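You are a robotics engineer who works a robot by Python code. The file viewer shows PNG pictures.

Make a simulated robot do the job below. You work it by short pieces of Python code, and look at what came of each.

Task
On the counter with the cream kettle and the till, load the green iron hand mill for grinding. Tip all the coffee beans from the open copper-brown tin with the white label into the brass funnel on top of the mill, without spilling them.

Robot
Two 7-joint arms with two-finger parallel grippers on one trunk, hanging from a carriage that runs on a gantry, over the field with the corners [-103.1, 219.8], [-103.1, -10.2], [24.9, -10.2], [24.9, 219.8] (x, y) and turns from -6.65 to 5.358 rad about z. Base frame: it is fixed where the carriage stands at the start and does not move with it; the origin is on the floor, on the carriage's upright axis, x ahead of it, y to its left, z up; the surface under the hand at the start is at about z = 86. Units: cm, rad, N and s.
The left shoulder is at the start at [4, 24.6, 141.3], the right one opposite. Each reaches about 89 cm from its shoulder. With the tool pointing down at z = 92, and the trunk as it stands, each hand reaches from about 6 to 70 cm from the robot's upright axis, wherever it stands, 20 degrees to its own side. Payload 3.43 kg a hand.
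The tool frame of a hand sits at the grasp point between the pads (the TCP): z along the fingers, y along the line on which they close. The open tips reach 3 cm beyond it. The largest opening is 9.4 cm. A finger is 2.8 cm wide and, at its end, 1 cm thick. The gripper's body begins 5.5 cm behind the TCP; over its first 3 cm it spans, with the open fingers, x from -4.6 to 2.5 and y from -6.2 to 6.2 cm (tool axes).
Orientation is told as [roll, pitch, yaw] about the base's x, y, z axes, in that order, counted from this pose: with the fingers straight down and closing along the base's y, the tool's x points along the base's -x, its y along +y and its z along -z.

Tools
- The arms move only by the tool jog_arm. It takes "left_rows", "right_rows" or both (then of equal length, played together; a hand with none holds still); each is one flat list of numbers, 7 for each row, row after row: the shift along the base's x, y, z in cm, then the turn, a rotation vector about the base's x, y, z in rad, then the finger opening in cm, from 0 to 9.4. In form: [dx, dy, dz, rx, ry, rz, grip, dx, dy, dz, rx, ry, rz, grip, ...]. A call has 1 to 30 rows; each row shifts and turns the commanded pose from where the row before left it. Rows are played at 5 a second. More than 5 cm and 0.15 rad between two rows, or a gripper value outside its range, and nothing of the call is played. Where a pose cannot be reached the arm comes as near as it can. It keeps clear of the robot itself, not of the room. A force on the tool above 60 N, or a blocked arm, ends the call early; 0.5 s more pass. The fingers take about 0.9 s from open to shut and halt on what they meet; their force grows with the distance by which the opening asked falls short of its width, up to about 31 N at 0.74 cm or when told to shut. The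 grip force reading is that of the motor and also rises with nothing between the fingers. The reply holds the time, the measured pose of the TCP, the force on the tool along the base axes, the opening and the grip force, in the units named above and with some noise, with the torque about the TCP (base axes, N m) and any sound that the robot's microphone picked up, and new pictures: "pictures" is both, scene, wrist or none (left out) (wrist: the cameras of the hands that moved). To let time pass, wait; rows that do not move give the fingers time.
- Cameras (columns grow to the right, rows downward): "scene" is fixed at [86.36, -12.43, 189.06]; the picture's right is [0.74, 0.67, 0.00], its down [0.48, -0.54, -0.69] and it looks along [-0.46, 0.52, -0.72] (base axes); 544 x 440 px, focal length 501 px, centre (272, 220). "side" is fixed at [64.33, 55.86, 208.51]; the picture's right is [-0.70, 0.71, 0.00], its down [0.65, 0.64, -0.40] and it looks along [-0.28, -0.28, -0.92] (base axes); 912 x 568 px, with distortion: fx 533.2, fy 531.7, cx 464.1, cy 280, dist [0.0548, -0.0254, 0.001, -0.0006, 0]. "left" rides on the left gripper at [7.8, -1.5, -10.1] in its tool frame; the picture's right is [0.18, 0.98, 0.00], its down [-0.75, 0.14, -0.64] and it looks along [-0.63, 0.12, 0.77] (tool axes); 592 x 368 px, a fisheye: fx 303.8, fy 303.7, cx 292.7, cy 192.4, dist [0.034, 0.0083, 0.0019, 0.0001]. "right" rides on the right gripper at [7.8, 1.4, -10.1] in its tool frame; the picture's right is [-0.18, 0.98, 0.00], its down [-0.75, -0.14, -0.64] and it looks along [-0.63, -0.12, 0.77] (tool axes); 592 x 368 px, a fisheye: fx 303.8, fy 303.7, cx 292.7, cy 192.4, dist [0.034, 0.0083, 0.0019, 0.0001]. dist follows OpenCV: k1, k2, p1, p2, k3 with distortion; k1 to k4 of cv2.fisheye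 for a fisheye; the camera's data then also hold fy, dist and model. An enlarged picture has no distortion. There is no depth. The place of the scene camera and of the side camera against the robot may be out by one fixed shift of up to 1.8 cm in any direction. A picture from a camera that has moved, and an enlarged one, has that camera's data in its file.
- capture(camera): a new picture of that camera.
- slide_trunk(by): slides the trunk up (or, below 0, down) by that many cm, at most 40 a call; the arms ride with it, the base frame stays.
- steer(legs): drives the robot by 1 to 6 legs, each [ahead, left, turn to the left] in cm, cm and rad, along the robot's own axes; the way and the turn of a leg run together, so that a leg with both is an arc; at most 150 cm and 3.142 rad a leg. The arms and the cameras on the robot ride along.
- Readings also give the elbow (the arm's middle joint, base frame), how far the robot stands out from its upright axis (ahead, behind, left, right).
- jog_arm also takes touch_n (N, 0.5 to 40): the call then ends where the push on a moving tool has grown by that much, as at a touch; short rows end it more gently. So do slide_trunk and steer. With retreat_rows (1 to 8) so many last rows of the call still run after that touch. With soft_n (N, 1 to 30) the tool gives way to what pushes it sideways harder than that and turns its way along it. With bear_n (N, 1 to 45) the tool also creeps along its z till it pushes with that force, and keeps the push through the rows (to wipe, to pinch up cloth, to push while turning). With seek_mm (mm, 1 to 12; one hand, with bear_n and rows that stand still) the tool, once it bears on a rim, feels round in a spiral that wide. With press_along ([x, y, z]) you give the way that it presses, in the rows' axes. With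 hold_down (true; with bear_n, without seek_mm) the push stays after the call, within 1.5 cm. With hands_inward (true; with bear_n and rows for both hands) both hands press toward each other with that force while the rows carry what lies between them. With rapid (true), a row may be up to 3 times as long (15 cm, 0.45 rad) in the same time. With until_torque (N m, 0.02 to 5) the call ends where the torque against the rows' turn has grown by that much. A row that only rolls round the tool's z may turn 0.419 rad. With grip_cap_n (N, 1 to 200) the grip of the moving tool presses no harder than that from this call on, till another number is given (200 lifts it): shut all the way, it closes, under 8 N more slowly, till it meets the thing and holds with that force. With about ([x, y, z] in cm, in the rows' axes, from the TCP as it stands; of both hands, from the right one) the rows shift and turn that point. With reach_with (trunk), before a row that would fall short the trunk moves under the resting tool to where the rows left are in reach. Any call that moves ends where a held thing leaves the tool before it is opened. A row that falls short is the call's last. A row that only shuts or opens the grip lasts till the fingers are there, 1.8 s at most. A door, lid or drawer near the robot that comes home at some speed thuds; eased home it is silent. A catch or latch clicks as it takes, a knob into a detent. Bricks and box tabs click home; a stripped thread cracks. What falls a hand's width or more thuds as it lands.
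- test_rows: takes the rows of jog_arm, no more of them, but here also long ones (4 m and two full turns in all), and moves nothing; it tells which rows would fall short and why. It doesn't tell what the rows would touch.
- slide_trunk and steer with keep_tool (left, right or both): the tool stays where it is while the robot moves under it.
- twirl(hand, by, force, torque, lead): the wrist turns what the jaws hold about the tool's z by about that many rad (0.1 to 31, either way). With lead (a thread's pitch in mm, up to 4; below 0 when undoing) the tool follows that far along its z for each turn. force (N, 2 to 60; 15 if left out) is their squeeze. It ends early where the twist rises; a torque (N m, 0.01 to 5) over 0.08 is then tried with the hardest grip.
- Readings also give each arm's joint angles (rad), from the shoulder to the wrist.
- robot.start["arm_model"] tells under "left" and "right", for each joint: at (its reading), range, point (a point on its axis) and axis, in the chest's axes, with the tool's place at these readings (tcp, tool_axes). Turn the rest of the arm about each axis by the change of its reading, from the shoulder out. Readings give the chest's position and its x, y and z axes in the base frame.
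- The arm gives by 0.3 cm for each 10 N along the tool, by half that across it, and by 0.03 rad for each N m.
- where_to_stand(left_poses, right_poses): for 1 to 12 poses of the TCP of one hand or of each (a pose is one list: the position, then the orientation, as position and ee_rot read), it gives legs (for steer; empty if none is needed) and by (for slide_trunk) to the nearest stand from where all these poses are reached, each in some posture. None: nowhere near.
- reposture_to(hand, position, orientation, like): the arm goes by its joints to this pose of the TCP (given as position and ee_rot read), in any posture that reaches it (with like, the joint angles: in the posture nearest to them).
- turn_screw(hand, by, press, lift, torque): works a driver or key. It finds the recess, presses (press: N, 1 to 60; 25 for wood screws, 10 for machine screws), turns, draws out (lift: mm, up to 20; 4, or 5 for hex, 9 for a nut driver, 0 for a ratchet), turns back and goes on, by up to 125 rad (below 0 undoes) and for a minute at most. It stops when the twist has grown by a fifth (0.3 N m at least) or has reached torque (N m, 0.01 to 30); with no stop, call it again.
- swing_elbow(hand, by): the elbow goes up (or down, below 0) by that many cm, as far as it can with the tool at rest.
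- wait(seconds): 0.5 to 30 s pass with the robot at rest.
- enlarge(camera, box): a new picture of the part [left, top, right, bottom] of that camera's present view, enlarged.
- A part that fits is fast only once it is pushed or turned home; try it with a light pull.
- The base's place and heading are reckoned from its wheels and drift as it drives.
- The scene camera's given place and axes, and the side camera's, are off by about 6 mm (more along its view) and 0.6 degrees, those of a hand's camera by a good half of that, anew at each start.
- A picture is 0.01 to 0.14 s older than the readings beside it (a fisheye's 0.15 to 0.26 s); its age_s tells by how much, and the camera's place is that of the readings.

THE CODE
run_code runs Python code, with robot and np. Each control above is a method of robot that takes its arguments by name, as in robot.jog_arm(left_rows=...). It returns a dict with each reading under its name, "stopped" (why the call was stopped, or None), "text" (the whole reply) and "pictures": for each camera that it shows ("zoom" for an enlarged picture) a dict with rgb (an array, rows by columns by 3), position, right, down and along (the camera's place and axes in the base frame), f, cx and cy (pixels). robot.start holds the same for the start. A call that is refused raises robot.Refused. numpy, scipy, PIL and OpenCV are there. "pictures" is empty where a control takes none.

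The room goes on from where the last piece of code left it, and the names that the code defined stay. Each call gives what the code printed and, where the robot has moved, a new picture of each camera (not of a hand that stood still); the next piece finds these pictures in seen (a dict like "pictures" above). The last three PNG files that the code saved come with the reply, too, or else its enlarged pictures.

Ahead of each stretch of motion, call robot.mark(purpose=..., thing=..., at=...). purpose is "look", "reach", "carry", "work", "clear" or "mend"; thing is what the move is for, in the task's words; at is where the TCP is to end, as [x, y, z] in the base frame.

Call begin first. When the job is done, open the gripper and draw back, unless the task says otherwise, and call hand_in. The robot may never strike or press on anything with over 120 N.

Request:
begin()

```text
The code runs in /workdir/runs/start0.
time: 0.0
left_position: [35.59, 47.5, 99.91]
left_ee_rot: [0.0, 0.0, 0.001]
left_contact_force: [-0.2, -0.5, 0.1]
left_torque: [-0.02, 0.03, 0.01]
left_gripper_width: 9.42
left_grip_force: 0.1
left_joint angles: [-0.977, 1.932, 0.29, 1.89, -0.831, -0.016, 2.114]
left_elbow: [16.19, 55.92, 146.08]
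right_position: [38.65, 5.85, 157.08]
right_ee_rot: [-0.002, 0.0, 0.0]
right_contact_force: [0.2, -0.2, 1.6]
right_torque: [0.03, 0.0, 0.0]
right_gripper_width: 9.38
right_grip_force: 0.2
right_joint angles: [2.56, -0.07, -2.196, 1.091, 1.431, 1.998, -0.848]
right_elbow: [23.91, -19.69, 168.15]
trunk travel left (down, up): [-56.6, 21.5]
robot x, y, heading: [-0.09, -0.12, 0.003]
stands out: [49.7, 9.4, 63.8, 31.2]
chest position: [0.01, 0.1, 141.29]
chest axes: [[1.0, 0.0, 0.0], [0.0, 1.0, 0.0], [0.0, 0.0, 1.0]]
at 0 s; pictures: scene, right, left, side
```

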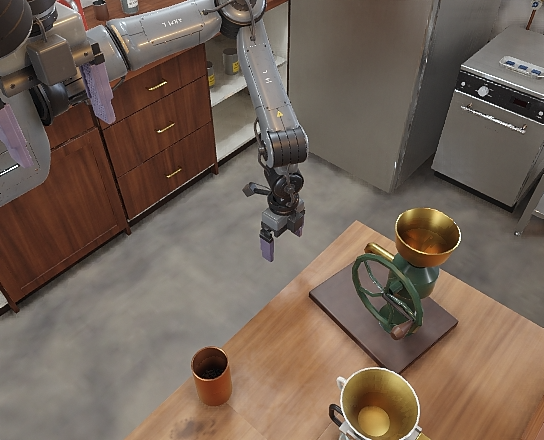

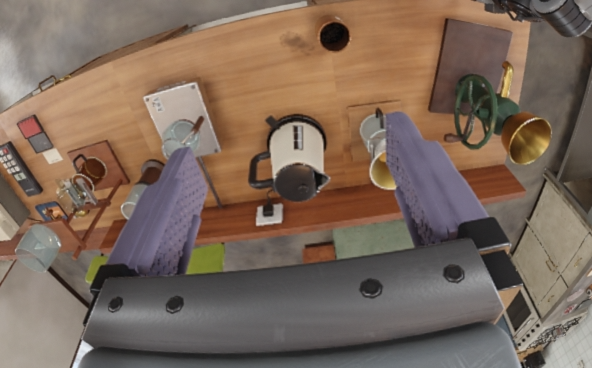

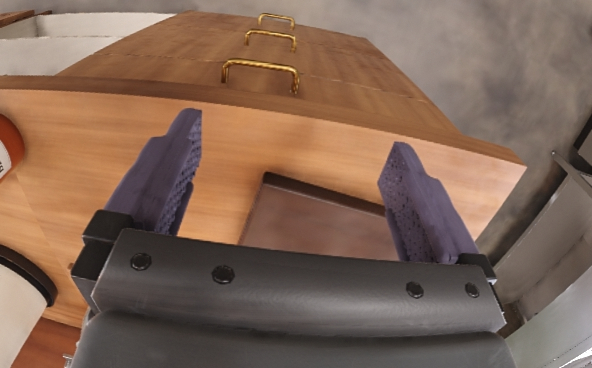

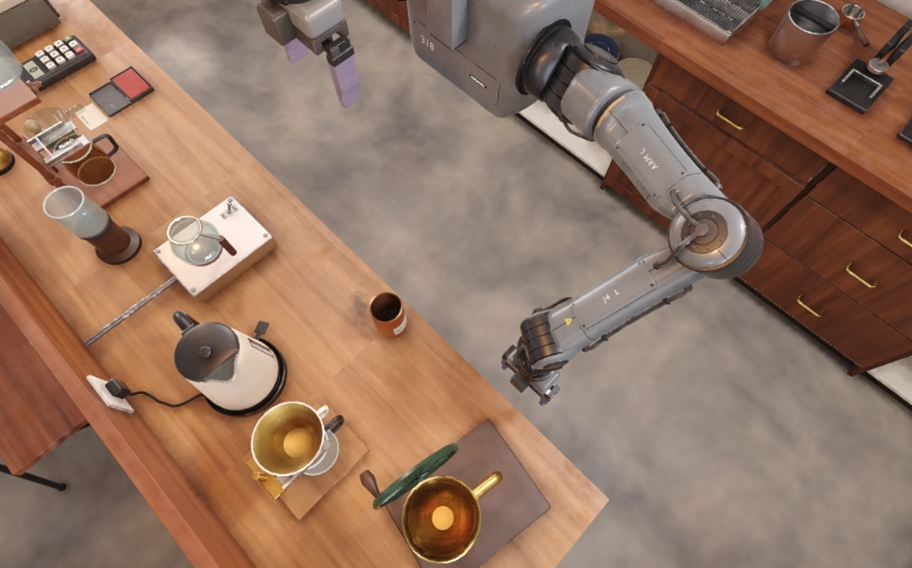

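```python
import pickle, cv2
from PIL import Image
S=robot.start
print(S.keys())
print(S['pictures']['side'].keys())
print(S['arm_model'])
Z={}
Z['s_tin']=robot.enlarge(camera='scene',box=[170,330,260,420])['pictures']['zoom']
Z['d_tin']=robot.enlarge(camera='side',box=[345,272,435,352])['pictures']['zoom']
Z['r_tin']=robot.enlarge(camera='right',box=[295,0,375,75])['pictures']['zoom']
for k,v in Z.items(): print(k,{a:b for a,b in v.items() if a!='rgb'},v['rgb'].shape)
```

```text
dict_keys(['stopped', 'text', 'time', 'left_position', 'left_ee_rot', 'left_contact_force', 'left_torque', 'left_gripper_width', 'left_grip_force', 'left_joint angles', 'left_elbow', 'right_position', 'right_ee_rot', 'right_contact_force', 'right_torque', 'right_gripper_width', 'right_grip_force', 'right_joint angles', 'right_elbow', 'trunk travel left (down, up)', 'robot x, y, heading', 'stands out', 'chest position', 'chest axes', 'pictures', 'arm_model'])
dict_keys(['position', 'right', 'down', 'along', 'f', 'cx', 'cy', 'fy', 'dist', 'model', 'age_s', 'rgb'])
{'left': {'at': [-0.97686, 1.93225, 0.2892, 1.89037, -0.83025, -0.01484, 2.11342], 'range': [[-1.15192, 2.96706], [-0.40143, 2.56563], [-2.56563, 2.56563], [0.03491, 2.51327], [-1.46608, 1.46608], [-2.00713, 2.00713], [-3.00197, 3.00197]], 'point': [[4.0, 17.32, 0.0], [4.0, 24.62, 0.0], [6.98, 34.13, 2.01], [16.3, 55.99, 4.69], [35.66, 47.64, -14.45], [35.6, 47.54, -22.26], [35.6, 47.54, -27.76]], 'axis': [[0.0, -1.0, 0.0], [0.5596, 0.0, -0.8287], [-0.293, -0.9354, -0.1979], [-0.5834, 0.3389, -0.7381], [-0.5162, -0.8563, 0.0148], [-0.8564, 0.5162, 0.0], [-0.0001, 0.0, 1.0]], 'slides': [False, False, False, False, False, False, False], 'tcp': [35.6, 47.55, -41.26], 'tool_axes': [[-1.0, -0.0002, -0.0001], [-0.0002, 1.0, 0.0], [0.0001, 0.0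, -1.0]]}, 'right': {'at': [2.5611, -0.07051, -2.19545, 1.09118, 1.43117, 1.99823, -0.84736], 'range': [[-1.15192, 2.96706], [-0.40143, 2.56563], [-2.56563, 2.56563], [0.03491, 2.51327], [-1.46608, 1.46608], [-2.00713, 2.00713], [-3.00197, 3.00197]], 'point': [[4.0, -17.32, 0.0], [4.0, -24.62, 0.0], [9.56, -23.9, 8.48], [23.97, -19.7, 27.11], [43.46, 0.57, 31.59], [38.76, 5.9, 34.83], [38.76, 5.9, 29.33]], 'axis': [[0.0, -1.0, 0.0], [0.8361, 0.0, -0.5485], [0.5471, 0.0705, 0.8341], [-0.7008, 0.5834, 0.4105], [0.2742, -0.3108, 0.91], [-0.7496, -0.6619, -0.0002], [0.0001, 0.0002, -1.0]], 'slides': [False, False, False, False, False, False, False], 'tcp': [38.76, 5.9, 15.83], 'tool_axes': [[-1.0, 0.0, -0.0001], [0.0, 1.0, 0.0002], [0.0001, 0.0002, -1.0]]}}
s_tin {'position': array([ 86.36, -12.43, 189.06]), 'right': array([0.745 , 0.6671, 0.    ]), 'down': array([ 0.4798, -0.5358, -0.6948]), 'along': array([-0.4635,  0.5176, -0.7192]), 'f': 2447.6, 'cx': 550.7, 'cy': -537.8, 'age_s': 0.089} (440, 544, 3)
d_tin {'position': array([ 64.33,  55.86, 208.51]), 'right': array([-0.7021,  0.712 ,  0.    ]), 'down': array([ 0.653 ,  0.6439, -0.3989]), 'along': array([-0.284 , -0.2801, -0.917 ]), 'f': 3805.7, 'cx': 983.4, 'cy': 57.3, 'age_s': 0.039} (572, 912, 3)
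r_tin {'position': array([ 30.98,   7.55, 167.14]), 'right': array([ 1.842e-01,  9.829e-01, -3.000e-04]), 'down': array([ 0.7528, -0.1409,  0.643 ]), 'along': array([ 0.6319, -0.1187, -0.7659]), 'f': 1771.5, 'cx': 8.9, 'cy': 1308.9, 'age_s': 0.203} (592, 592, 3)
at 0 s; pictures: 002_zoom.png, 003_zoom.png, 004_zoom.png
```

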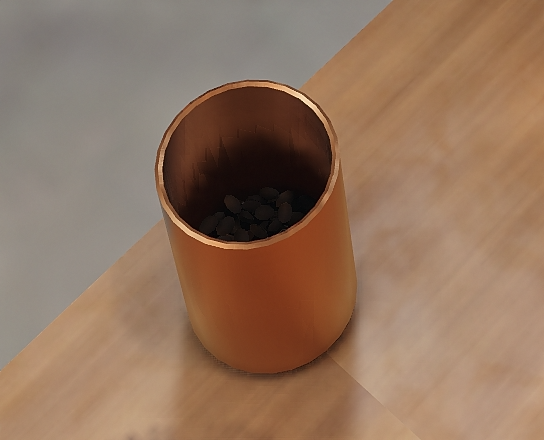

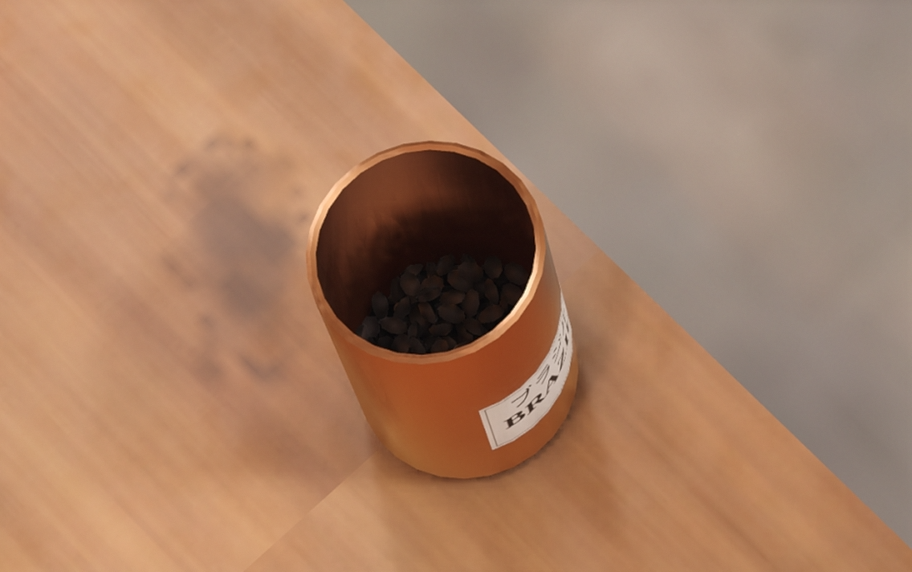

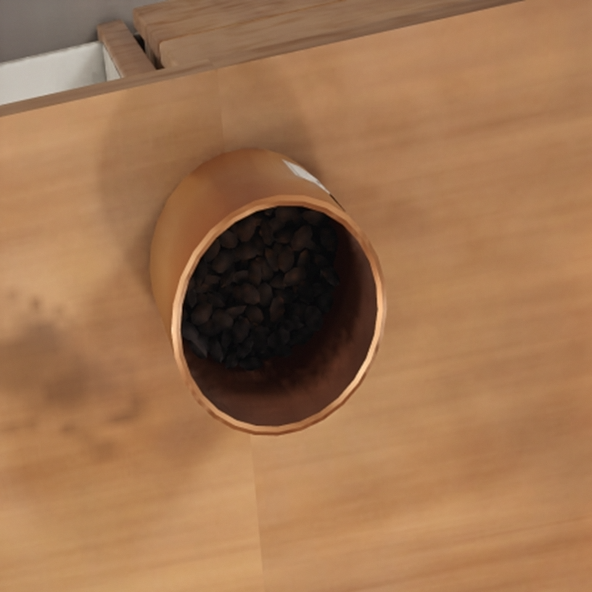

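```python
Z['s_mill']=robot.enlarge(camera='scene',box=[320,195,490,355])['pictures']['zoom']
Z['d_mill']=robot.enlarge(camera='side',box=[340,430,560,568])['pictures']['zoom']
Z['r_mill']=robot.enlarge(camera='right',box=[430,50,570,180])['pictures']['zoom']
for k,v in Z.items(): print(k,{a:b for a,b in v.items() if a!='rgb'},v['rgb'].shape)
```

```text
s_tin {'position': array([ 86.36, -12.43, 189.06]), 'right': array([0.745 , 0.6671, 0.    ]), 'down': array([ 0.4798, -0.5358, -0.6948]), 'along': array([-0.4635,  0.5176, -0.7192]), 'f': 2447.6, 'cx': 550.7, 'cy': -537.8, 'age_s': 0.089} (440, 544, 3)
d_tin {'position': array([ 64.33,  55.86, 208.51]), 'right': array([-0.7021,  0.712 ,  0.    ]), 'down': array([ 0.653 ,  0.6439, -0.3989]), 'along': array([-0.284 , -0.2801, -0.917 ]), 'f': 3805.7, 'cx': 983.4, 'cy': 57.3, 'age_s': 0.039} (572, 912, 3)
r_tin {'position': array([ 30.98,   7.55, 167.14]), 'right': array([ 1.842e-01,  9.829e-01, -3.000e-04]), 'down': array([ 0.7528, -0.1409,  0.643 ]), 'along': array([ 0.6319, -0.1187, -0.7659]), 'f': 1771.5, 'cx': 8.9, 'cy': 1308.9, 'age_s': 0.203} (592, 592, 3)
s_mill {'position': array([ 86.36, -12.43, 189.06]), 'right': array([0.745 , 0.6671, 0.    ]), 'down': array([ 0.4798, -0.5358, -0.6948]), 'along': array([-0.4635,  0.5176, -0.7192]), 'f': 1376.8, 'cx': -93.8, 'cy': 68.8, 'age_s': 0.089} (440, 544, 3)
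d_mill {'position': array([ 64.33,  55.86, 208.51]), 'right': array([-0.7021,  0.712 ,  0.    ]), 'down': array([ 0.653 ,  0.6439, -0.3989]), 'along': array([-0.284 , -0.2801, -0.917 ]), 'f': 2225.8, 'cx': 513.8, 'cy': -619.6, 'age_s': 0.039} (572, 912, 3)
r_mill {'position': array([ 30.98,   7.55, 167.14]), 'right': array([ 1.842e-01,  9.829e-01, -3.000e-04]), 'down': array([ 0.7528, -0.1409,  0.643 ]), 'along': array([ 0.6319, -0.1187, -0.7659]), 'f': 690.9, 'cx': -332.9, 'cy': 548.3, 'age_s': 0.203} (592, 592, 3)
at 0 s; pictures: 005_zoom.png, 006_zoom.png, 007_zoom.png
```

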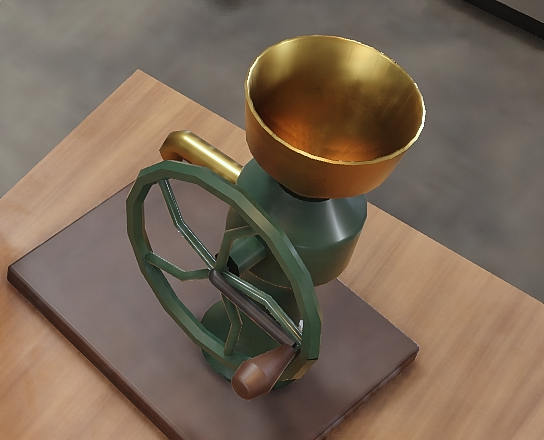

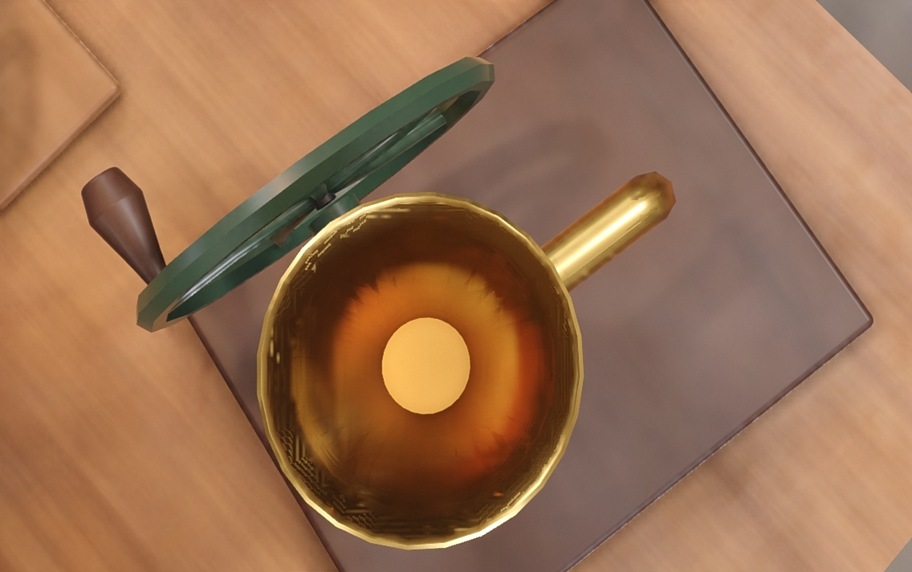

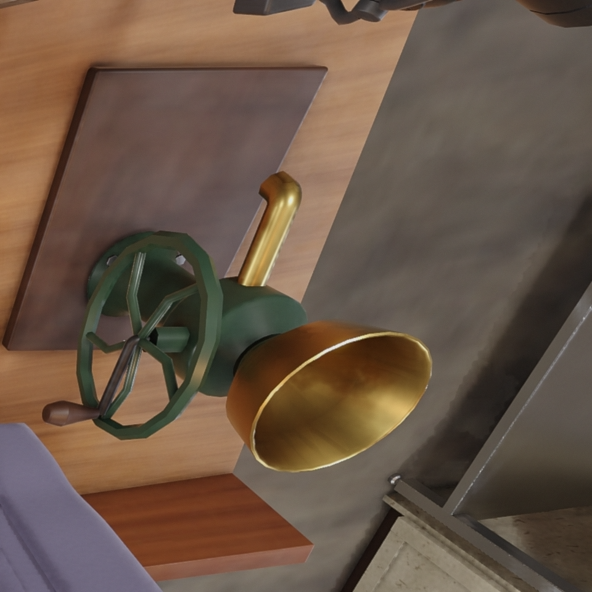

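```python
from scipy.optimize import least_squares
def ray(c,u,v):
    fy=c.get('fy',c['f'])
    if c.get('model') is None or 'dist' not in c:
        x=(u-c['cx'])/c['f']; y=(v-c['cy'])/fy
    else:
        K=np.array([[c['f'],0,c['cx']],[0,fy,c['cy']],[0,0,1.]])
        p=np.array([[[u,v]]],float)
        if 'fish' in c['model']: x,y=cv2.fisheye.undistortPoints(p,K,np.array(c['dist'],float))[0,0]
        else: x,y=cv2.undistortPoints(p,K,np.array(c['dist'],float))[0,0]
    d=c['along']+x*c['right']+y*c['down']
    return np.array(c['position'],float),d/np.linalg.norm(d)
def onz(c,u,v,z):
    o,d=ray(c,u,v); return o+d*(z-o[2])/d[2]
def proj(c,P):
    d=np.array(P,float)-c['position']
    x=d@c['right'];y=d@c['down'];z=d@c['along']
    if 'dist' in c and c.get('model'):
        K=np.array([[c['f'],0,c['cx']],[0,c.get('fy',c['f']),c['cy']],[0,0,1.]])
        pts=np.stack([x,y,z],-1).reshape(-1,1,3)
        if 'fish' in c['model']: r=cv2.fisheye.projectPoints(pts,np.zeros(3),np.zeros(3),K,np.array(c['dist'],float))[0]
        else: r=cv2.projectPoints(pts,np.zeros(3),np.zeros(3),K,np.array(c['dist'],float))[0]
        return r.reshape(np.shape(x)+(2,))
    return np.stack([c['cx']+c['f']*x/z,c['cy']+c.get('fy',c['f'])*y/z],-1)
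def tri(obs):
    A=np.zeros((3,3));b=np.zeros(3);rs=[]
    for c,u,v in obs:
        o,d=ray(c,u,v);M=np.eye(3)-np.outer(d,d);A+=M;b+=M@o;rs.append((o,M))
    p=np.linalg.solve(A,b)
    return p,[round(float(np.linalg.norm(M@(p-o))),2) for o,M in rs]
def fitc(obs,x0):
    def f(p):
        r=[]
        for c,pts in obs:
            for u,v in pts:
                q=onz(c,u,v,p[2]); r.append(np.hypot(q[0]-p[0],q[1]-p[1])-p[3])
        return r
    s=least_squares(f,x0); return s.x.round(2),np.abs(s.fun).max().round(2)
def fitz(c,pts,z):
    q=np.array([onz(c,u,v,z) for u,v in pts])
    s=least_squares(lambda p:np.hypot(q[:,0]-p[0],q[:,1]-p[1])-p[2],[*q.mean(0)[:2],4]);return s.x.round(2),np.abs(s.fun).max().round(2)
tin=[(Z['s_tin'],[(155,172),(162,141),(182,110),(218,87),(255,80),(296,89),(326,114),(339,150),(335,183),(316,213),(285,236),(240,249),(195,238),(167,212)]),
(Z['d_tin'],[(307,258),(317,212),(352,170),(400,146),(440,141),(490,154),(527,188),(545,235),(539,281),(507,326),(460,354),(415,362),(360,347),(322,310)]),
(Z['r_tin'],[(171,330),(182,280),(215,228),(256,201),(295,195),(340,210),(373,252),(386,305),(376,355),(340,406),(305,427),(268,435),(220,420),(186,382)])]
print('tin',fitc(tin,[35,16,97,3.6]))
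for z in (95,96,97,98):
    print(z,[fitz(c,p,z) for c,p in tin])
fun=[(Z['s_mill'],[(245,90),(251,66),(275,44),(315,35),(360,41),(397,62),(420,92),(425,117),(416,141),(390,158),(350,165),(310,159),(275,138),(253,112)]),
(Z['d_mill'],[(257,380),(266,315),(303,249),(360,205),(430,192),(490,207),(545,252),(576,315),(584,375),(570,445),(525,508),(470,540),(415,549),(355,534),(300,493),(268,440)]),
(Z['r_mill'],[(250,440),(258,409),(285,375),(325,347),(370,332),(408,334),(429,350),(432,375),(418,406),(385,438),(340,463),(295,472),(264,464)])]
print('fun',fitc(fun,[55,57,125,6]))
for z in (120,122,124,126):
    print(z,[fitz(c,p,z) for c,p in fun])
bot=[(Z['s_tin'],[(193,330),(210,354),(240,371),(270,375),(305,366),(335,343),(353,313)]),
(Z['d_tin'],[(378,440),(410,467),(460,479),(510,468),(550,442),(572,408)]),
(Z['r_tin'],[(150,265),(160,220),(190,175),(222,154),(255,148),(285,156)])]
print('bot',fitc(bot,[35,16,86,3.6]))
print([fitz(c,p,86) for c,p in bot])
```

```text
tin (array([45.93, 14.73, 99.21,  3.68]), np.float64(1.14))
95 [(array([43.45, 16.44,  3.84]), np.float64(0.06)), (array([46.39, 13.25,  3.76]), np.float64(0.04)), (array([46.34, 14.58,  3.84]), np.float64(0.06))]
96 [(array([43.91, 16.14,  3.79]), np.float64(0.06)), (array([46.54, 13.63,  3.73]), np.float64(0.04)), (array([46.13, 14.49,  3.78]), np.float64(0.06))]
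97 [(array([44.36, 15.83,  3.75]), np.float64(0.06)), (array([46.7 , 14.  ,  3.69]), np.float64(0.04)), (array([45.92, 14.39,  3.73]), np.float64(0.06))]
98 [(array([44.82, 15.52,  3.71]), np.float64(0.06)), (array([46.86, 14.38,  3.66]), np.float64(0.04)), (array([45.7 , 14.29,  3.68]), np.float64(0.05))]
fun (array([ 66.11,  53.95, 119.85,   6.05]), np.float64(1.32))
120 [(array([65.47, 54.82,  6.05]), np.float64(0.17)), (array([67.1 , 53.84,  5.95]), np.float64(0.05)), (array([65.42, 52.93,  5.98]), np.float64(0.15))]
122 [(array([66.08, 52.87,  5.87]), np.float64(0.16)), (array([67.04, 53.89,  5.81]), np.float64(0.05)), (array([63.96, 51.  ,  5.72]), np.float64(0.15))]
124 [(array([66.68, 50.93,  5.7 ]), np.float64(0.16)), (array([66.98, 53.94,  5.68]), np.float64(0.05)), (array([62.5 , 49.08,  5.47]), np.float64(0.14))]
126 [(array([67.29, 48.98,  5.52]), np.float64(0.15)), (array([66.92, 53.98,  5.54]), np.float64(0.05)), (array([61.04, 47.15,  5.21]), np.float64(0.13))]
bot (array([46.43, 15.14, 94.26,  5.51]), np.float64(0.8))
[(array([44.73, 15.64,  3.74]), np.float64(0.01)), (array([46.89, 14.14,  3.81]), np.float64(0.03)), (array([45.91, 14.32,  3.76]), np.float64(0.03))]
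at 0 s; pictures: none, as the robot has not moved
```

```python
Z['s_hand']=robot.enlarge(camera='scene',box=[215,160,345,270])['pictures']['zoom']
Z['s_rhand']=robot.enlarge(camera='scene',box=[0,0,200,180])['pictures']['zoom']
Z['d_rhand']=robot.enlarge(camera='side',box=[220,0,400,120])['pictures']['zoom']
```

```text
at 0 s; pictures: 008_zoom.png, 009_zoom.png, 010_zoom.png
```

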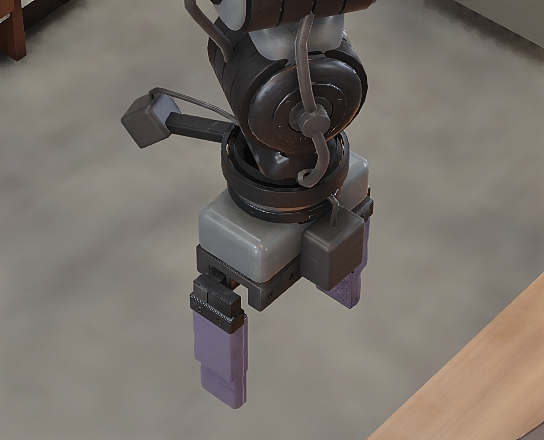

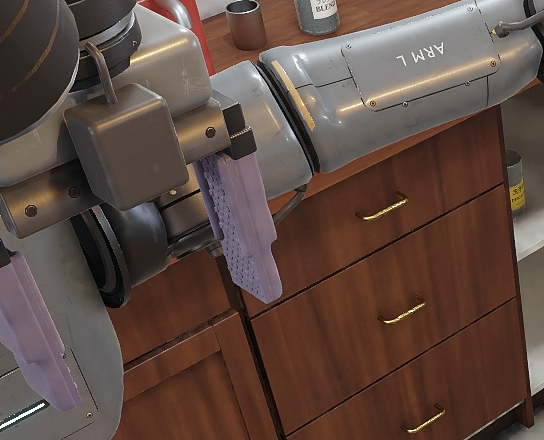

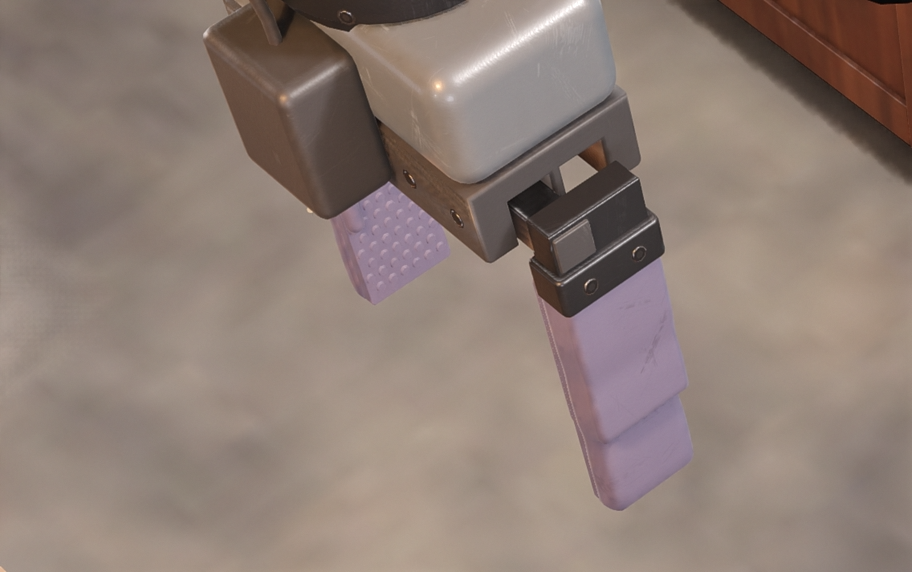

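```python
Z['l_plate']=robot.enlarge(camera='left',box=[220,100,550,280])['pictures']['zoom']
Z['d_plate']=robot.enlarge(camera='side',box=[400,310,680,568])['pictures']['zoom']
Z['l_tin']=robot.enlarge(camera='left',box=[0,60,110,220])['pictures']['zoom']
```

```text
at 0 s; pictures: 011_zoom.png, 012_zoom.png, 013_zoom.png
```

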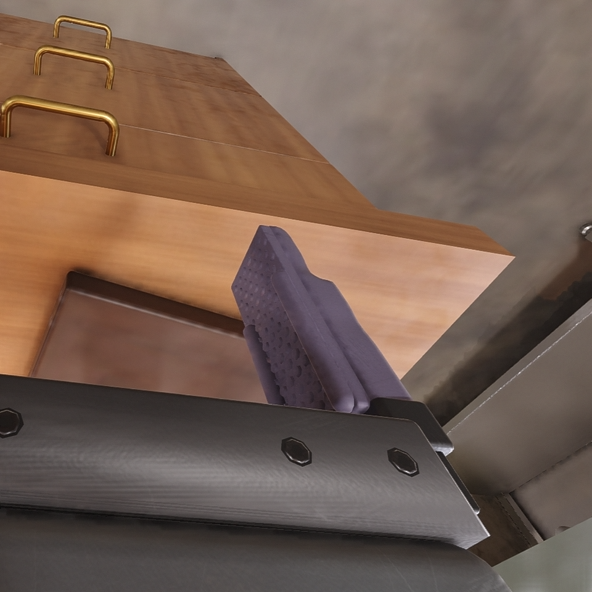

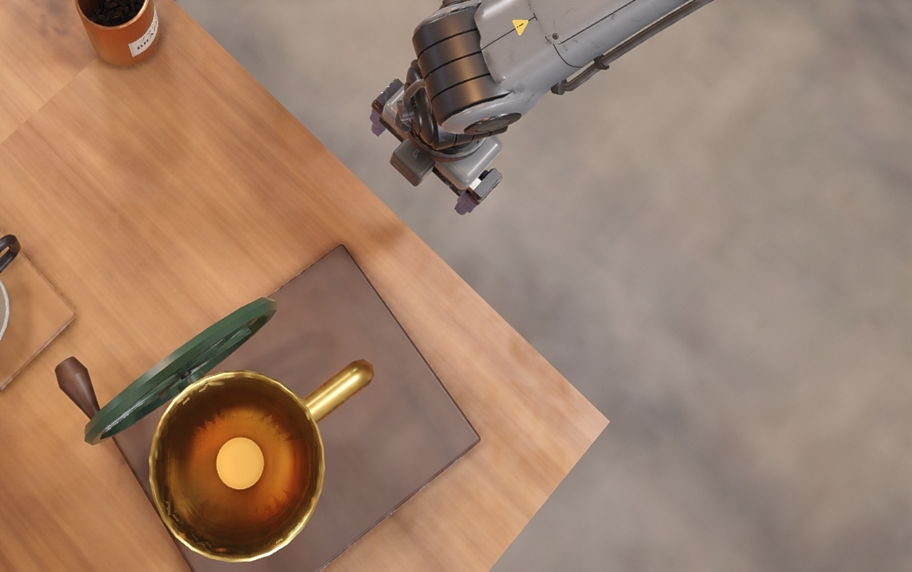

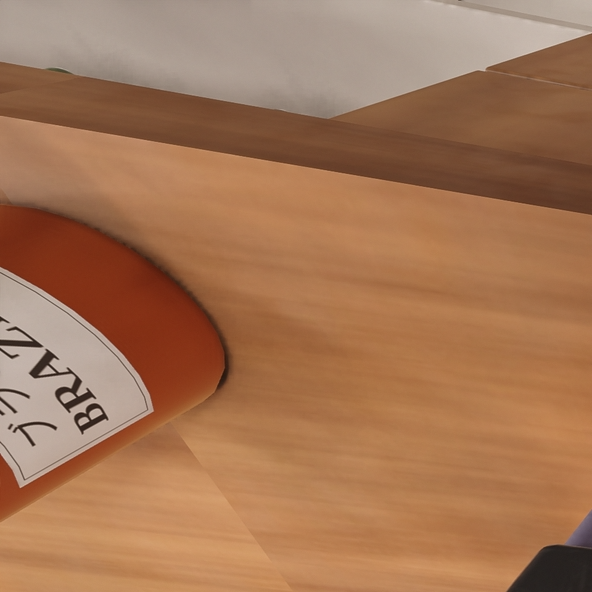

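```python
from scipy.spatial.transform import Rotation as Rot, Slerp
def corr(c,d):
    R=Rot.from_rotvec(d[3:]).as_matrix()
    e=dict(c); e['position']=np.array(c['position'])+d[:3]
    for k in('right','down','along'): e[k]=R@c[k]
    return e
ci={'s':0,'d':1,'r':2,'l':3}
Z['s_full']=S['pictures']['scene'];Z['d_full']=S['pictures']['side']
pts={'ccorner':[('s_mill',138,69),('d_plate',609.5,422),('l_plate',516,257)],
'pl1':[('s_mill',8,267),('d_plate',342,244),('l_plate',66,287),('r_mill',91,69)],
'pl2':[('d_plate',481,440),('r_mill',328,69)],
'pl3':[('r_mill',7,350),('s_full',393,373)],
'lab1':[('d_tin',492,450),('l_tin',154,411)],
'lab2':[('d_tin',479,411),('l_tin',21,487)],
}
names=list(pts)
P0=[tri([(Z[k],u,v) for k,u,v in pts[n]]) for n in names]
for n,p in zip(names,P0): print(n,p)
known=[('s_hand',238,408,np.array([35.59+1.4,47.5-5.6,96.95])),('s_hand',201,385,np.array([35.59-1.4,47.5-5.6,96.95])),
('d_rhand',618,510,np.array([38.7+1.4,5.87+5.6,154.12])),('d_rhand',693,458,np.array([38.7-1.4,5.87+5.6,154.12])),('d_rhand',373,304,np.array([38.7+1.4,5.87-4.7,154.1])),
('s_rhand',267,303,np.array([38.7+1.4,5.87+4.7,154.1]))]
for k,u,v,p in known: print(k,(u,v),proj(Z[k],p).round(0))
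circ={'tin':[(k,p) for k,(c,p) in zip(['s_tin','d_tin','r_tin'],tin)],
'fun':[(k,p) for k,(c,p) in zip(['s_mill','d_mill','r_mill'],fun)],
'bot':[(k,p) for k,(c,p) in zip(['s_tin','d_tin','r_tin'],bot)]+[('l_tin',[(10,205),(70,219),(130,250),(185,296),(218,340),(224,370)])]}
def res(x):
    D=x[:24].reshape(4,6);C=x[24:36].reshape(3,4);P=x[36:].reshape(-1,3)
    cc={k:corr(Z[k],D[ci[k[0]]]) for k in Z}
    r=[]
    for i in range(4):
        r+=list(D[i,:3]/(1.1 if i<2 else .25))+list(D[i,3:]/(0.008 if i<2 else .004))
    for (n,ob),p in zip(circ.items(),C):
        for k,pp in ob:
            for u,v in pp:
                q=onz(cc[k],u,v,p[2]); r.append((np.hypot(q[0]-p[0],q[1]-p[1])-p[3])/.15)
    def e(k,u,v,p,s):
        o,d=ray(cc[k],u,v); w=p-o; return list((w-d*(w@d))/s)
    for n,p in zip(names,P):
        for k,u,v in pts[n]: r+=e(k,u,v,p,.3 if 'full' in k else .1)
    for k,u,v,p in known: r+=e(k,u,v,p,.2)
    r.append((C[2,2]-P[0,2])/.1); r+=list((C[0,[0,1,3]]-C[2,[0,1,3]])/.05)
    return np.array(r)
x0=np.r_[np.zeros(24),[46,14.4,97,3.7],[66,54,120,6],[46,14.4,86,3.7],np.ravel([p[0] for p in P0])]
sol=least_squares(res,x0)
np.set_printoptions(precision=3,suppress=True,linewidth=150)
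D=sol.x[:24].reshape(4,6);print(D);print(sol.x[24:36].reshape(3,4));print(dict(zip(names,sol.x[36:].reshape(-1,3))));print(np.abs(sol.fun).max(),sol.cost)
print(np.sqrt(np.diag(np.linalg.inv(sol.jac.T@sol.jac)))[24:36])
cc={k:corr(Z[k],D[ci[k[0]]]) for k in Z}
print('hub',tri([(cc['s_mill'],222,272),(cc['d_mill'],318,190),(cc['r_mill'],143,340)]))
print('knob',tri([(cc['s_mill'],243,388),(cc['d_mill'],100,178),(cc['r_mill'],46,412)]))
print('spout',tri([(cc['s_mill'],178,143),(cc['d_mill'],652,195),(cc['r_mill'],284,188)]))
for z in (107,109): print('wheel ends',onz(cc['d_mill'],492,66,z),onz(cc['d_mill'],140,325,z))
print('funnel floor',[onz(cc['d_mill'],426,365,z) for z in(111,113)])
print('white funnel',fitc([(cc['s_full'],[(340,400),(352,375),(378,367),(405,379),(420,405),(413,430)]),(cc['d_full'],[(251,442),(263,413),(292,402),(318,414),(324,438),(312,464),(282,476),(258,464)])],[70,25,110,6]))
```

```text
ccorner (array([39.45454969, 75.99029524, 86.57159538]), [1.34, 1.6, 0.87])
pl1 (array([45.72689326, 46.49867622, 88.15647045]), [1.47, 1.32, 0.43, 0.93])
pl2 (array([50.32529351, 68.16215643, 86.8427607 ]), [0.49, 0.49])
pl3 (array([71.88237839, 40.88468513, 90.98668244]), [0.81, 0.81])
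lab1 (array([48.19376075, 17.13738835, 88.21436262]), [0.46, 0.46])
lab2 (array([48.1377251 , 17.21697815, 92.40386591]), [0.47, 0.47])
s_hand (238, 408) [231. 431.]
s_hand (201, 385) [196. 407.]
d_rhand (618, 510) [646. 492.]
d_rhand (693, 458) [724. 434.]
d_rhand (373, 304) [407. 290.]
s_rhand (267, 303) [265. 324.]
[[-0.766  0.147 -0.467 -0.009 -0.009 -0.   ]
 [-0.935 -0.494 -0.413  0.005  0.008  0.004]
 [ 0.011  0.084 -0.007  0.003  0.005  0.002]
 [ 0.039 -0.127 -0.255  0.003  0.001 -0.004]]
[[ 45.351  14.567  98.045   3.654]
 [ 65.518  53.783 119.392   5.986]
 [ 45.363  14.556  86.077   3.643]]
{'ccorner': array([38.917, 75.615, 86.02 ]), 'pl1': array([45.191, 46.37 , 87.792]), 'pl2': array([49.08 , 67.784, 88.331]), 'pl3': array([71.977, 41.137, 89.308]), 'lab1': array([46.975, 17.888, 88.866]), 'lab2': array([46.948, 17.894, 92.855])}
2.559425502470063 23.024303113341045
[0.135 0.121 0.255 0.028 0.16  0.226 0.24  0.037 0.142 0.129 0.275 0.044]
hub (array([ 64.209,  45.615, 106.555]), [0.17, 0.14, 0.16])
knob (array([ 70.472,  38.507, 106.285]), [0.16, 0.07, 0.1])
spout (array([ 53.948,  55.895, 103.61 ]), [0.13, 0.1, 0.06])
wheel ends [ 55.267  47.205 107.   ] [ 72.988  44.155 107.   ]
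wheel ends [ 55.427  47.366 109.   ] [ 72.798  44.377 109.   ]
funnel floor [array([ 65.549,  53.782, 111.   ]), array([ 65.505,  53.815, 113.   ])]
white funnel (array([ 75.9 ,  24.89, 108.91,   6.38]), np.float64(0.25))
at 0 s; pictures: none, as the robot has not moved
```

```python
TIN=np.array([45.35,14.56,86.05]);TR=3.65;TH=12.0
FUN=np.array([65.5,53.8,119.4]);FR=6.0
R0=np.diag([-1.,1,-1]);rad=np.radians
def Rz(a): return Rot.from_euler('z',a,degrees=True).as_matrix()
def Ry(a): return Rot.from_euler('y',a,degrees=True).as_matrix()
def Rtool(psi,pd): return Rz(psi)@Ry(-(90-pd))@R0
def pose_of(r): return np.array(r['left_position'],float),Rot.from_euler('xyz',r['left_ee_rot']).as_matrix()@R0
AM=S['arm_model']['left']
def fk(q,chest=np.array([0,0,141.2])):
    R=np.eye(3);t=np.zeros(3);P=[];A=[]
    for i in range(7):
        p=R@np.array(AM['point'][i])+t;a=R@np.array(AM['axis'][i]);a/=np.linalg.norm(a)
        P.append(p+chest);A.append(a)
        Q=Rot.from_rotvec(a*(q[i]-AM['at'][i])).as_matrix();R=Q@R;t=Q@(t-p)+p
    return R@np.array(AM['tcp'])+t+chest,R@R0,np.array(P),np.array(A)
lim=np.array(AM['range'])
def ik(q,p,R):
    q=np.array(q,float)
    for _ in range(40):
        t,Q,P,A=fk(q);e=np.r_[(p-t)/30,Rot.from_matrix(R@Q.T).as_rotvec()]
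        if np.linalg.norm(e)<1e-4:break
        J=np.vstack([np.cross(A,t-P).T/30,A.T]);q=np.clip(q+J.T@np.linalg.solve(J@J.T+1e-3*np.eye(6),e),lim[:,0],lim[:,1])
    return q,np.linalg.norm(e)
def rows_from(start,poses,grip):
    p,R=start;out=[]
    for i,(p2,R2) in enumerate(poses):
        g=grip[i] if hasattr(grip,'__len__') else grip
        out+=list(p2-p)+list(Rot.from_matrix(R2@R.T).as_rotvec())+[g];p,R=p2,R2
    return [float(x) for x in out]
def slerp(Ra,Rb,s): return Rot.from_rotvec(s*Rot.from_matrix(Rb@Ra.T).as_rotvec()).as_matrix()@Ra
def bez(C,s):
    C=[np.array(c,float) for c in C]
    while len(C)>1: C=[a+(b-a)*s for a,b in zip(C,C[1:])]
    return C[0]
sm=lambda s:(lambda t:t*t*(3-2*t))(np.clip(s,0,1))
def hd(a): return np.array([np.cos(rad(a)),np.sin(rad(a)),0])
UP=np.array([0,0,1.])
PSI=-25;PD=16
RG=Rtool(PSI,PD);PG=TIN+UP*5.6-0.8*hd(PSI)
PRE=PG-8.5*hd(PSI)+UP*2.2
st=pose_of(S)
def pour_pose(th,psi,az,back,h):
    # lip placed `back` cm short of funnel centre, h above the rim
    p=hd(az);n=np.cross(UP,p);Q=Rot.from_rotvec(n*rad(th)).as_matrix()
    lip=Rz(psi-PSI)@(TIN+UP*TH-PG)+TR*p
    return FUN-back*p+UP*h-Q@lip,Q@Rz(psi-PSI)@RG
for psi,az in((15,-60),(25,-50),(30,-40),(10,-70)):
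    key=[(PRE,RG),(PG,RG),(PG+UP*12,RG),(np.array([48,40,124.]),Rtool(0,PD)),pour_pose(30,psi,az,5,11),pour_pose(80,psi,az,2.5,3),pour_pose(110,psi,az,2.5,1),pour_pose(140,psi,az,2.5,1)]
    q=np.array(AM['at']);a=st;print(psi,az)
    for b in key:
        for s in np.linspace(.1,1,10): q,e=ik(q,a[0]+(b[0]-a[0])*s,slerp(a[1],b[1],s))
        a=b;print(b[0].round(1),q.round(2),round(e,3),fk(q)[2][3].round(0))
    print(robot.test_rows(left_rows=rows_from(st,key,9.4))['text'])
```

```text
15 -60
[36.9 18.5 93.8] [ 2.97  2.35  1.65  2.37 -1.47 -2.01  3.  ] 1.595 [ -0.  47. 116.]
[44.6 14.9 91.6] [ 2.97  2.45  1.74  2.34 -1.47 -1.94  3.  ] 1.839 [ -0.  44. 113.]
[ 44.6  14.9 103.6] [ 2.97  2.46  2.04  2.47 -1.47 -1.86  3.  ] 1.568 [  1.  44. 113.]
[ 48.  40. 124.] [-0.7   2.54 -0.56  2.33  1.23 -0.76  1.73] 0.0 [ 23.  45. 160.]
[ 59.1  63.4 126.8] [-0.66  2.57 -0.49  1.71  0.28 -0.55  2.25] 0.0 [ 23.  44. 161.]
[ 60.1  61.6 125.1] [-0.78  2.57 -0.12  1.7  -0.45 -0.75  1.76] 0.0 [ 26.  43. 159.]
[ 61.2  59.6 126.2] [-0.92  2.57  0.12  1.62 -0.86 -0.91  1.49] 0.0 [ 29.  43. 156.]
[ 63.   56.6 127.8] [-1.09  2.57  0.35  1.51 -1.19 -1.12  1.16] 0.0 [ 31.  42. 152.]
left hand would fall short: row 1, 2, 3, 4 (row 1: joint 1 at its end (1 is at the shoulder); short by 16.6 cm and 0.768 rad; another posture of the arm reaches the last pose; with reach_with the robot looks for a place from which the rows are in reach)
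25 -50
[36.9 18.5 93.8] [ 2.97  2.35  1.65  2.37 -1.47 -2.01  3.  ] 1.595 [ -0.  47. 116.]
[44.6 14.9 91.6] [ 2.97  2.45  1.74  2.34 -1.47 -1.94  3.  ] 1.839 [ -0.  44. 113.]
[ 44.6  14.9 103.6] [ 2.97  2.46  2.04  2.47 -1.47 -1.86  3.  ] 1.568 [  1.  44. 113.]
[ 48.  40. 124.] [-0.7   2.54 -0.56  2.33  1.23 -0.76  1.73] 0.0 [ 23.  45. 160.]
[ 57.5  62.1 126.8] [-0.61  2.57 -0.35  1.81 -0.08 -0.66  2.43] 0.0 [ 22.  44. 162.]
[ 58.8  60.6 125.1] [-0.85  2.57  0.06  1.67 -0.85 -0.73  2.01] 0.0 [ 27.  43. 158.]
[ 60.3  58.8 126.2] [-1.04  2.57  0.32  1.52 -1.23 -0.85  1.68] 0.0 [ 30.  42. 153.]
[ 62.6  56.1 127.8] [-1.15  2.57  0.51  1.35 -1.47 -1.03  1.33] 0.163 [ 32.  42. 151.]
left hand would fall short: row 1, 2, 3, 4, 8 (row 1: joint 1 at its end (1 is at the shoulder); short by 16.6 cm and 0.768 rad; another posture of the arm reaches the last pose; with reach_with the robot looks for a place from which the rows are in reach)
30 -40
[36.9 18.5 93.8] [ 2.97  2.35  1.65  2.37 -1.47 -2.01  3.  ] 1.595 [ -0.  47. 116.]
[44.6 14.9 91.6] [ 2.97  2.45  1.74  2.34 -1.47 -1.94  3.  ] 1.839 [ -0.  44. 113.]
[ 44.6  14.9 103.6] [ 2.97  2.46  2.04  2.47 -1.47 -1.86  3.  ] 1.568 [  1.  44. 113.]
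[ 48.  40. 124.] [-0.7   2.54 -0.56  2.33  1.23 -0.76  1.73] 0.0 [ 23.  45. 160.]
[ 56.1  60.7 126.8] [-0.58  2.57 -0.26  1.86 -0.33 -0.65  2.58] 0.0 [ 22.  44. 163.]
[ 57.8  59.3 125.2] [-0.89  2.57  0.21  1.62 -1.1  -0.58  2.11] 0.0 [ 28.  43. 157.]
[ 59.5  57.8 126.3] [-1.14  2.57  0.52  1.37 -1.47 -0.7   1.71] 0.032 [ 32.  42. 151.]
[ 62.3  55.5 127.8] [-1.15  2.57  0.49  1.15 -1.47 -0.73  1.39] 0.452 [ 32.  42. 151.]
left hand would fall short: row 1, 2, 3, 4, 8 (row 1: joint 1 at its end (1 is at the shoulder); short by 16.6 cm and 0.768 rad; another posture of the arm reaches the last pose; with reach_with the robot looks for a place from which the rows are in reach)
10 -70
[36.9 18.5 93.8] [ 2.97  2.35  1.65  2.37 -1.47 -2.01  3.  ] 1.595 [ -0.  47. 116.]
[44.6 14.9 91.6] [ 2.97  2.45  1.74  2.34 -1.47 -1.94  3.  ] 1.839 [ -0.  44. 113.]
[ 44.6  14.9 103.6] [ 2.97  2.46  2.04  2.47 -1.47 -1.86  3.  ] 1.568 [  1.  44. 113.]
[ 48.  40. 124.] [-0.7   2.54 -0.56  2.33  1.23 -0.76  1.73] 0.0 [ 23.  45. 160.]
[ 60.8  64.3 126.8] [-0.75  2.56 -0.53  1.6   0.47 -0.53  2.2 ] 0.0 [ 25.  45. 159.]
[ 61.5  62.4 125. ] [-0.81  2.57 -0.27  1.67 -0.04 -0.83  1.56] 0.0 [ 26.  44. 158.]
[ 62.3  60.3 126.1] [-0.87  2.57 -0.11  1.67 -0.3  -1.03  1.19] 0.0 [ 28.  43. 157.]
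[ 63.5  57.  127.7] [-0.94  2.57  0.01  1.66 -0.44 -1.24  0.75] 0.001 [ 29.  43. 155.]
left hand would fall short: row 1, 2, 3, 4 (row 1: joint 1 at its end (1 is at the shoulder); short by 16.6 cm and 0.768 rad; another posture of the arm reaches the last pose; with reach_with the robot looks for a place from which the rows are in reach)
at 0 s; pictures: scene, side
```

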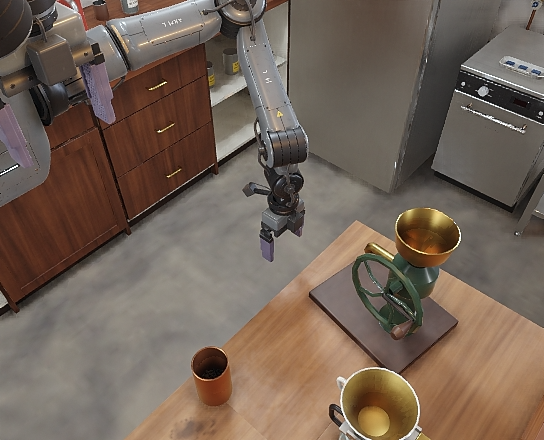

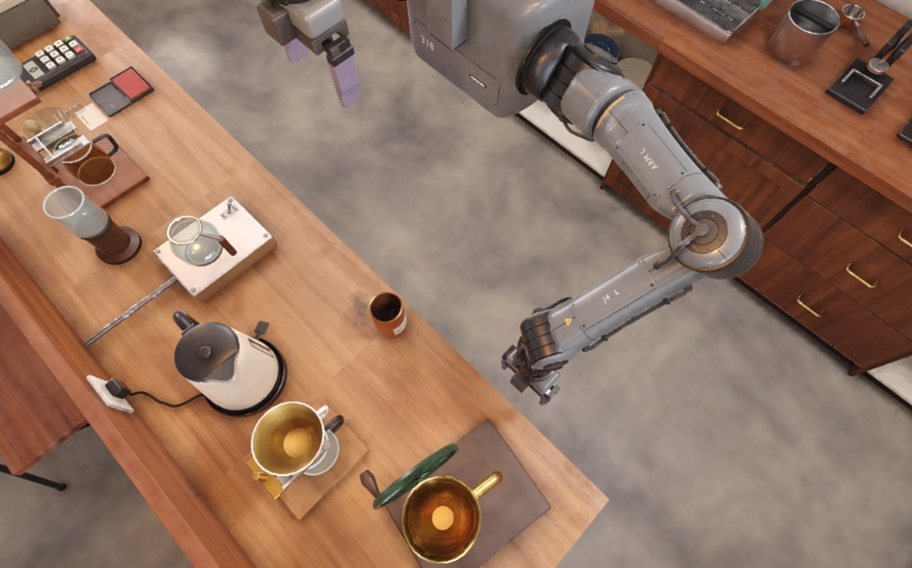

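```python
rng=np.random.default_rng(0)
def sols(p,R,n=40):
    out=[]
    for _ in range(n):
        def f(q):
            t,Q,P,A=fk(q);m=(q-lim.mean(1))/(lim[:,1]-lim[:,0])*2
            return np.r_[(p-t)/30,Rot.from_matrix(R@Q.T).as_rotvec(),0.01*m**3]
        s=least_squares(f,rng.uniform(lim[:,0],lim[:,1]),bounds=(lim[:,0],lim[:,1]),max_nfev=40)
        if np.linalg.norm(s.fun[:6])<.003 and all(np.abs(s.x-o).max()>.5 for o in out): out.append(s.x)
    return out
for nm,(p,R) in dict(pre=(PRE,RG),g=(PG,RG),p30=pour_pose(30,15,-65,5,11),p135=pour_pose(135,15,-65,2.5,1)).items():
    print(nm)
    for q in sols(p,R,12): print('  ',q.round(2),fk(q)[2][3].round(0))
for psi in(-70,-55,-40,-25,0):
  for pd in (10,20):
    R=Rtool(psi,pd);pg=TIN+UP*5.6-0.8*hd(psi);pre=pg-8.5*hd(psi)+UP*2.2
    print(psi,pd,robot.test_rows(left_rows=rows_from(st,[(pre,R),(pg,R)],9.4))['text'])
```

```text
pre
   [-0.1   0.91 -1.12  1.89  0.68 -0.04  0.58] [  3.  50. 118.]
   [-0.62  0.17  0.    1.91 -0.37  0.03  0.03] [-13.  30. 112.]
g
   [-0.06  0.67 -0.9   1.7   0.42 -0.04  0.52] [  4.  44. 113.]
p30
   [ 0.51  1.51 -0.63  1.67 -0.23 -0.55  1.15] [  8.  58. 139.]
   [ 2.21  0.25  2.38  1.66  0.47 -0.7   2.67] [ 31.  35. 159.]
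   [-0.45  1.78  0.09  1.68 -0.1  -0.52  1.41] [ 10.  58. 147.]
   [ 0.1   1.06  0.21  1.66 -0.43 -0.66  0.67] [  9.  55. 126.]
p135
   [ 0.82  1.13 -1.18  1.59  0.94 -0.98 -1.5 ] [ 17.  54. 131.]
   [ 1.75 -0.26  2.37  1.62 -0.76 -0.6   2.23] [ 37.  18. 145.]
   [ 1.22  1.19 -1.7   1.6   0.91 -1.09 -1.27] [ 18.  55. 135.]
   [-0.98  2.21  0.29  1.67  0.03 -1.31  0.01] [ 23.  51. 150.]
-70 10 left hand would fall short: row 1, 2 (row 1: joint 1 at its end (1 is at the shoulder); short by 13.6 cm and 0.925 rad; another posture of the arm reaches the last pose; with reach_with the robot looks for a place from which the rows are in reach)
-70 20 left hand would fall short: row 1, 2 (row 1: joint 1 at its end (1 is at the shoulder); short by 13.0 cm and 0.838 rad; another posture of the arm reaches the last pose; with reach_with the robot looks for a place from which the rows are in reach)
-55 10 left hand would fall short: row 1, 2 (row 1: joint 1 at its end (1 is at the shoulder); short by 13.8 cm and 0.855 rad; another posture of the arm reaches the last pose; with reach_with the robot looks for a place from which the rows are in reach)
-55 20 left hand would fall short: row 1, 2 (row 1: joint 1 at its end (1 is at the shoulder); short by 13.1 cm and 0.733 rad; another posture of the arm reaches the last pose; with reach_with the robot looks for a place from which the rows are in reach)
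-40 10 left hand would fall short: row 1, 2 (row 1: joint 1 at its end (1 is at the shoulder); short by 15.0 cm and 0.82 rad; another posture of the arm reaches the last pose; with reach_with the robot looks for a place from which the rows are in reach)
-40 20 left hand would fall short: row 1, 2 (row 1: joint 1 at its end (1 is at the shoulder); short by 14.4 cm and 0.716 rad; another posture of the arm reaches the last pose; with reach_with the robot looks for a place from which the rows are in reach)
-25 10 left hand would fall short: row 1, 2 (row 1: joint 1 at its end (1 is at the shoulder); short by 17.0 cm and 0.838 rad; another posture of the arm reaches the last pose; with reach_with the robot looks for a place from which the rows are in reach)
-25 20 left hand would fall short: row 1, 2 (row 1: joint 1 at its end (1 is at the shoulder); short by 16.3 cm and 0.716 rad; another posture of the arm reaches the last pose; with reach_with the robot looks for a place from which the rows are in reach)
0 10 left hand would fall short: row 1, 2 (row 1: joint 1 at its end (1 is at the shoulder); short by 21.1 cm and 0.873 rad; another posture of the arm reaches the last pose; with reach_with the robot looks for a place from which the rows are in reach)
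0 20 left hand would fall short: row 1, 2 (row 1: joint 1 at its end (1 is at the shoulder); short by 20.4 cm and 0.75 rad; another posture of the arm reaches the last pose; with reach_with the robot looks for a place from which the rows are in reach)
at 0 s; pictures: scene, side
```

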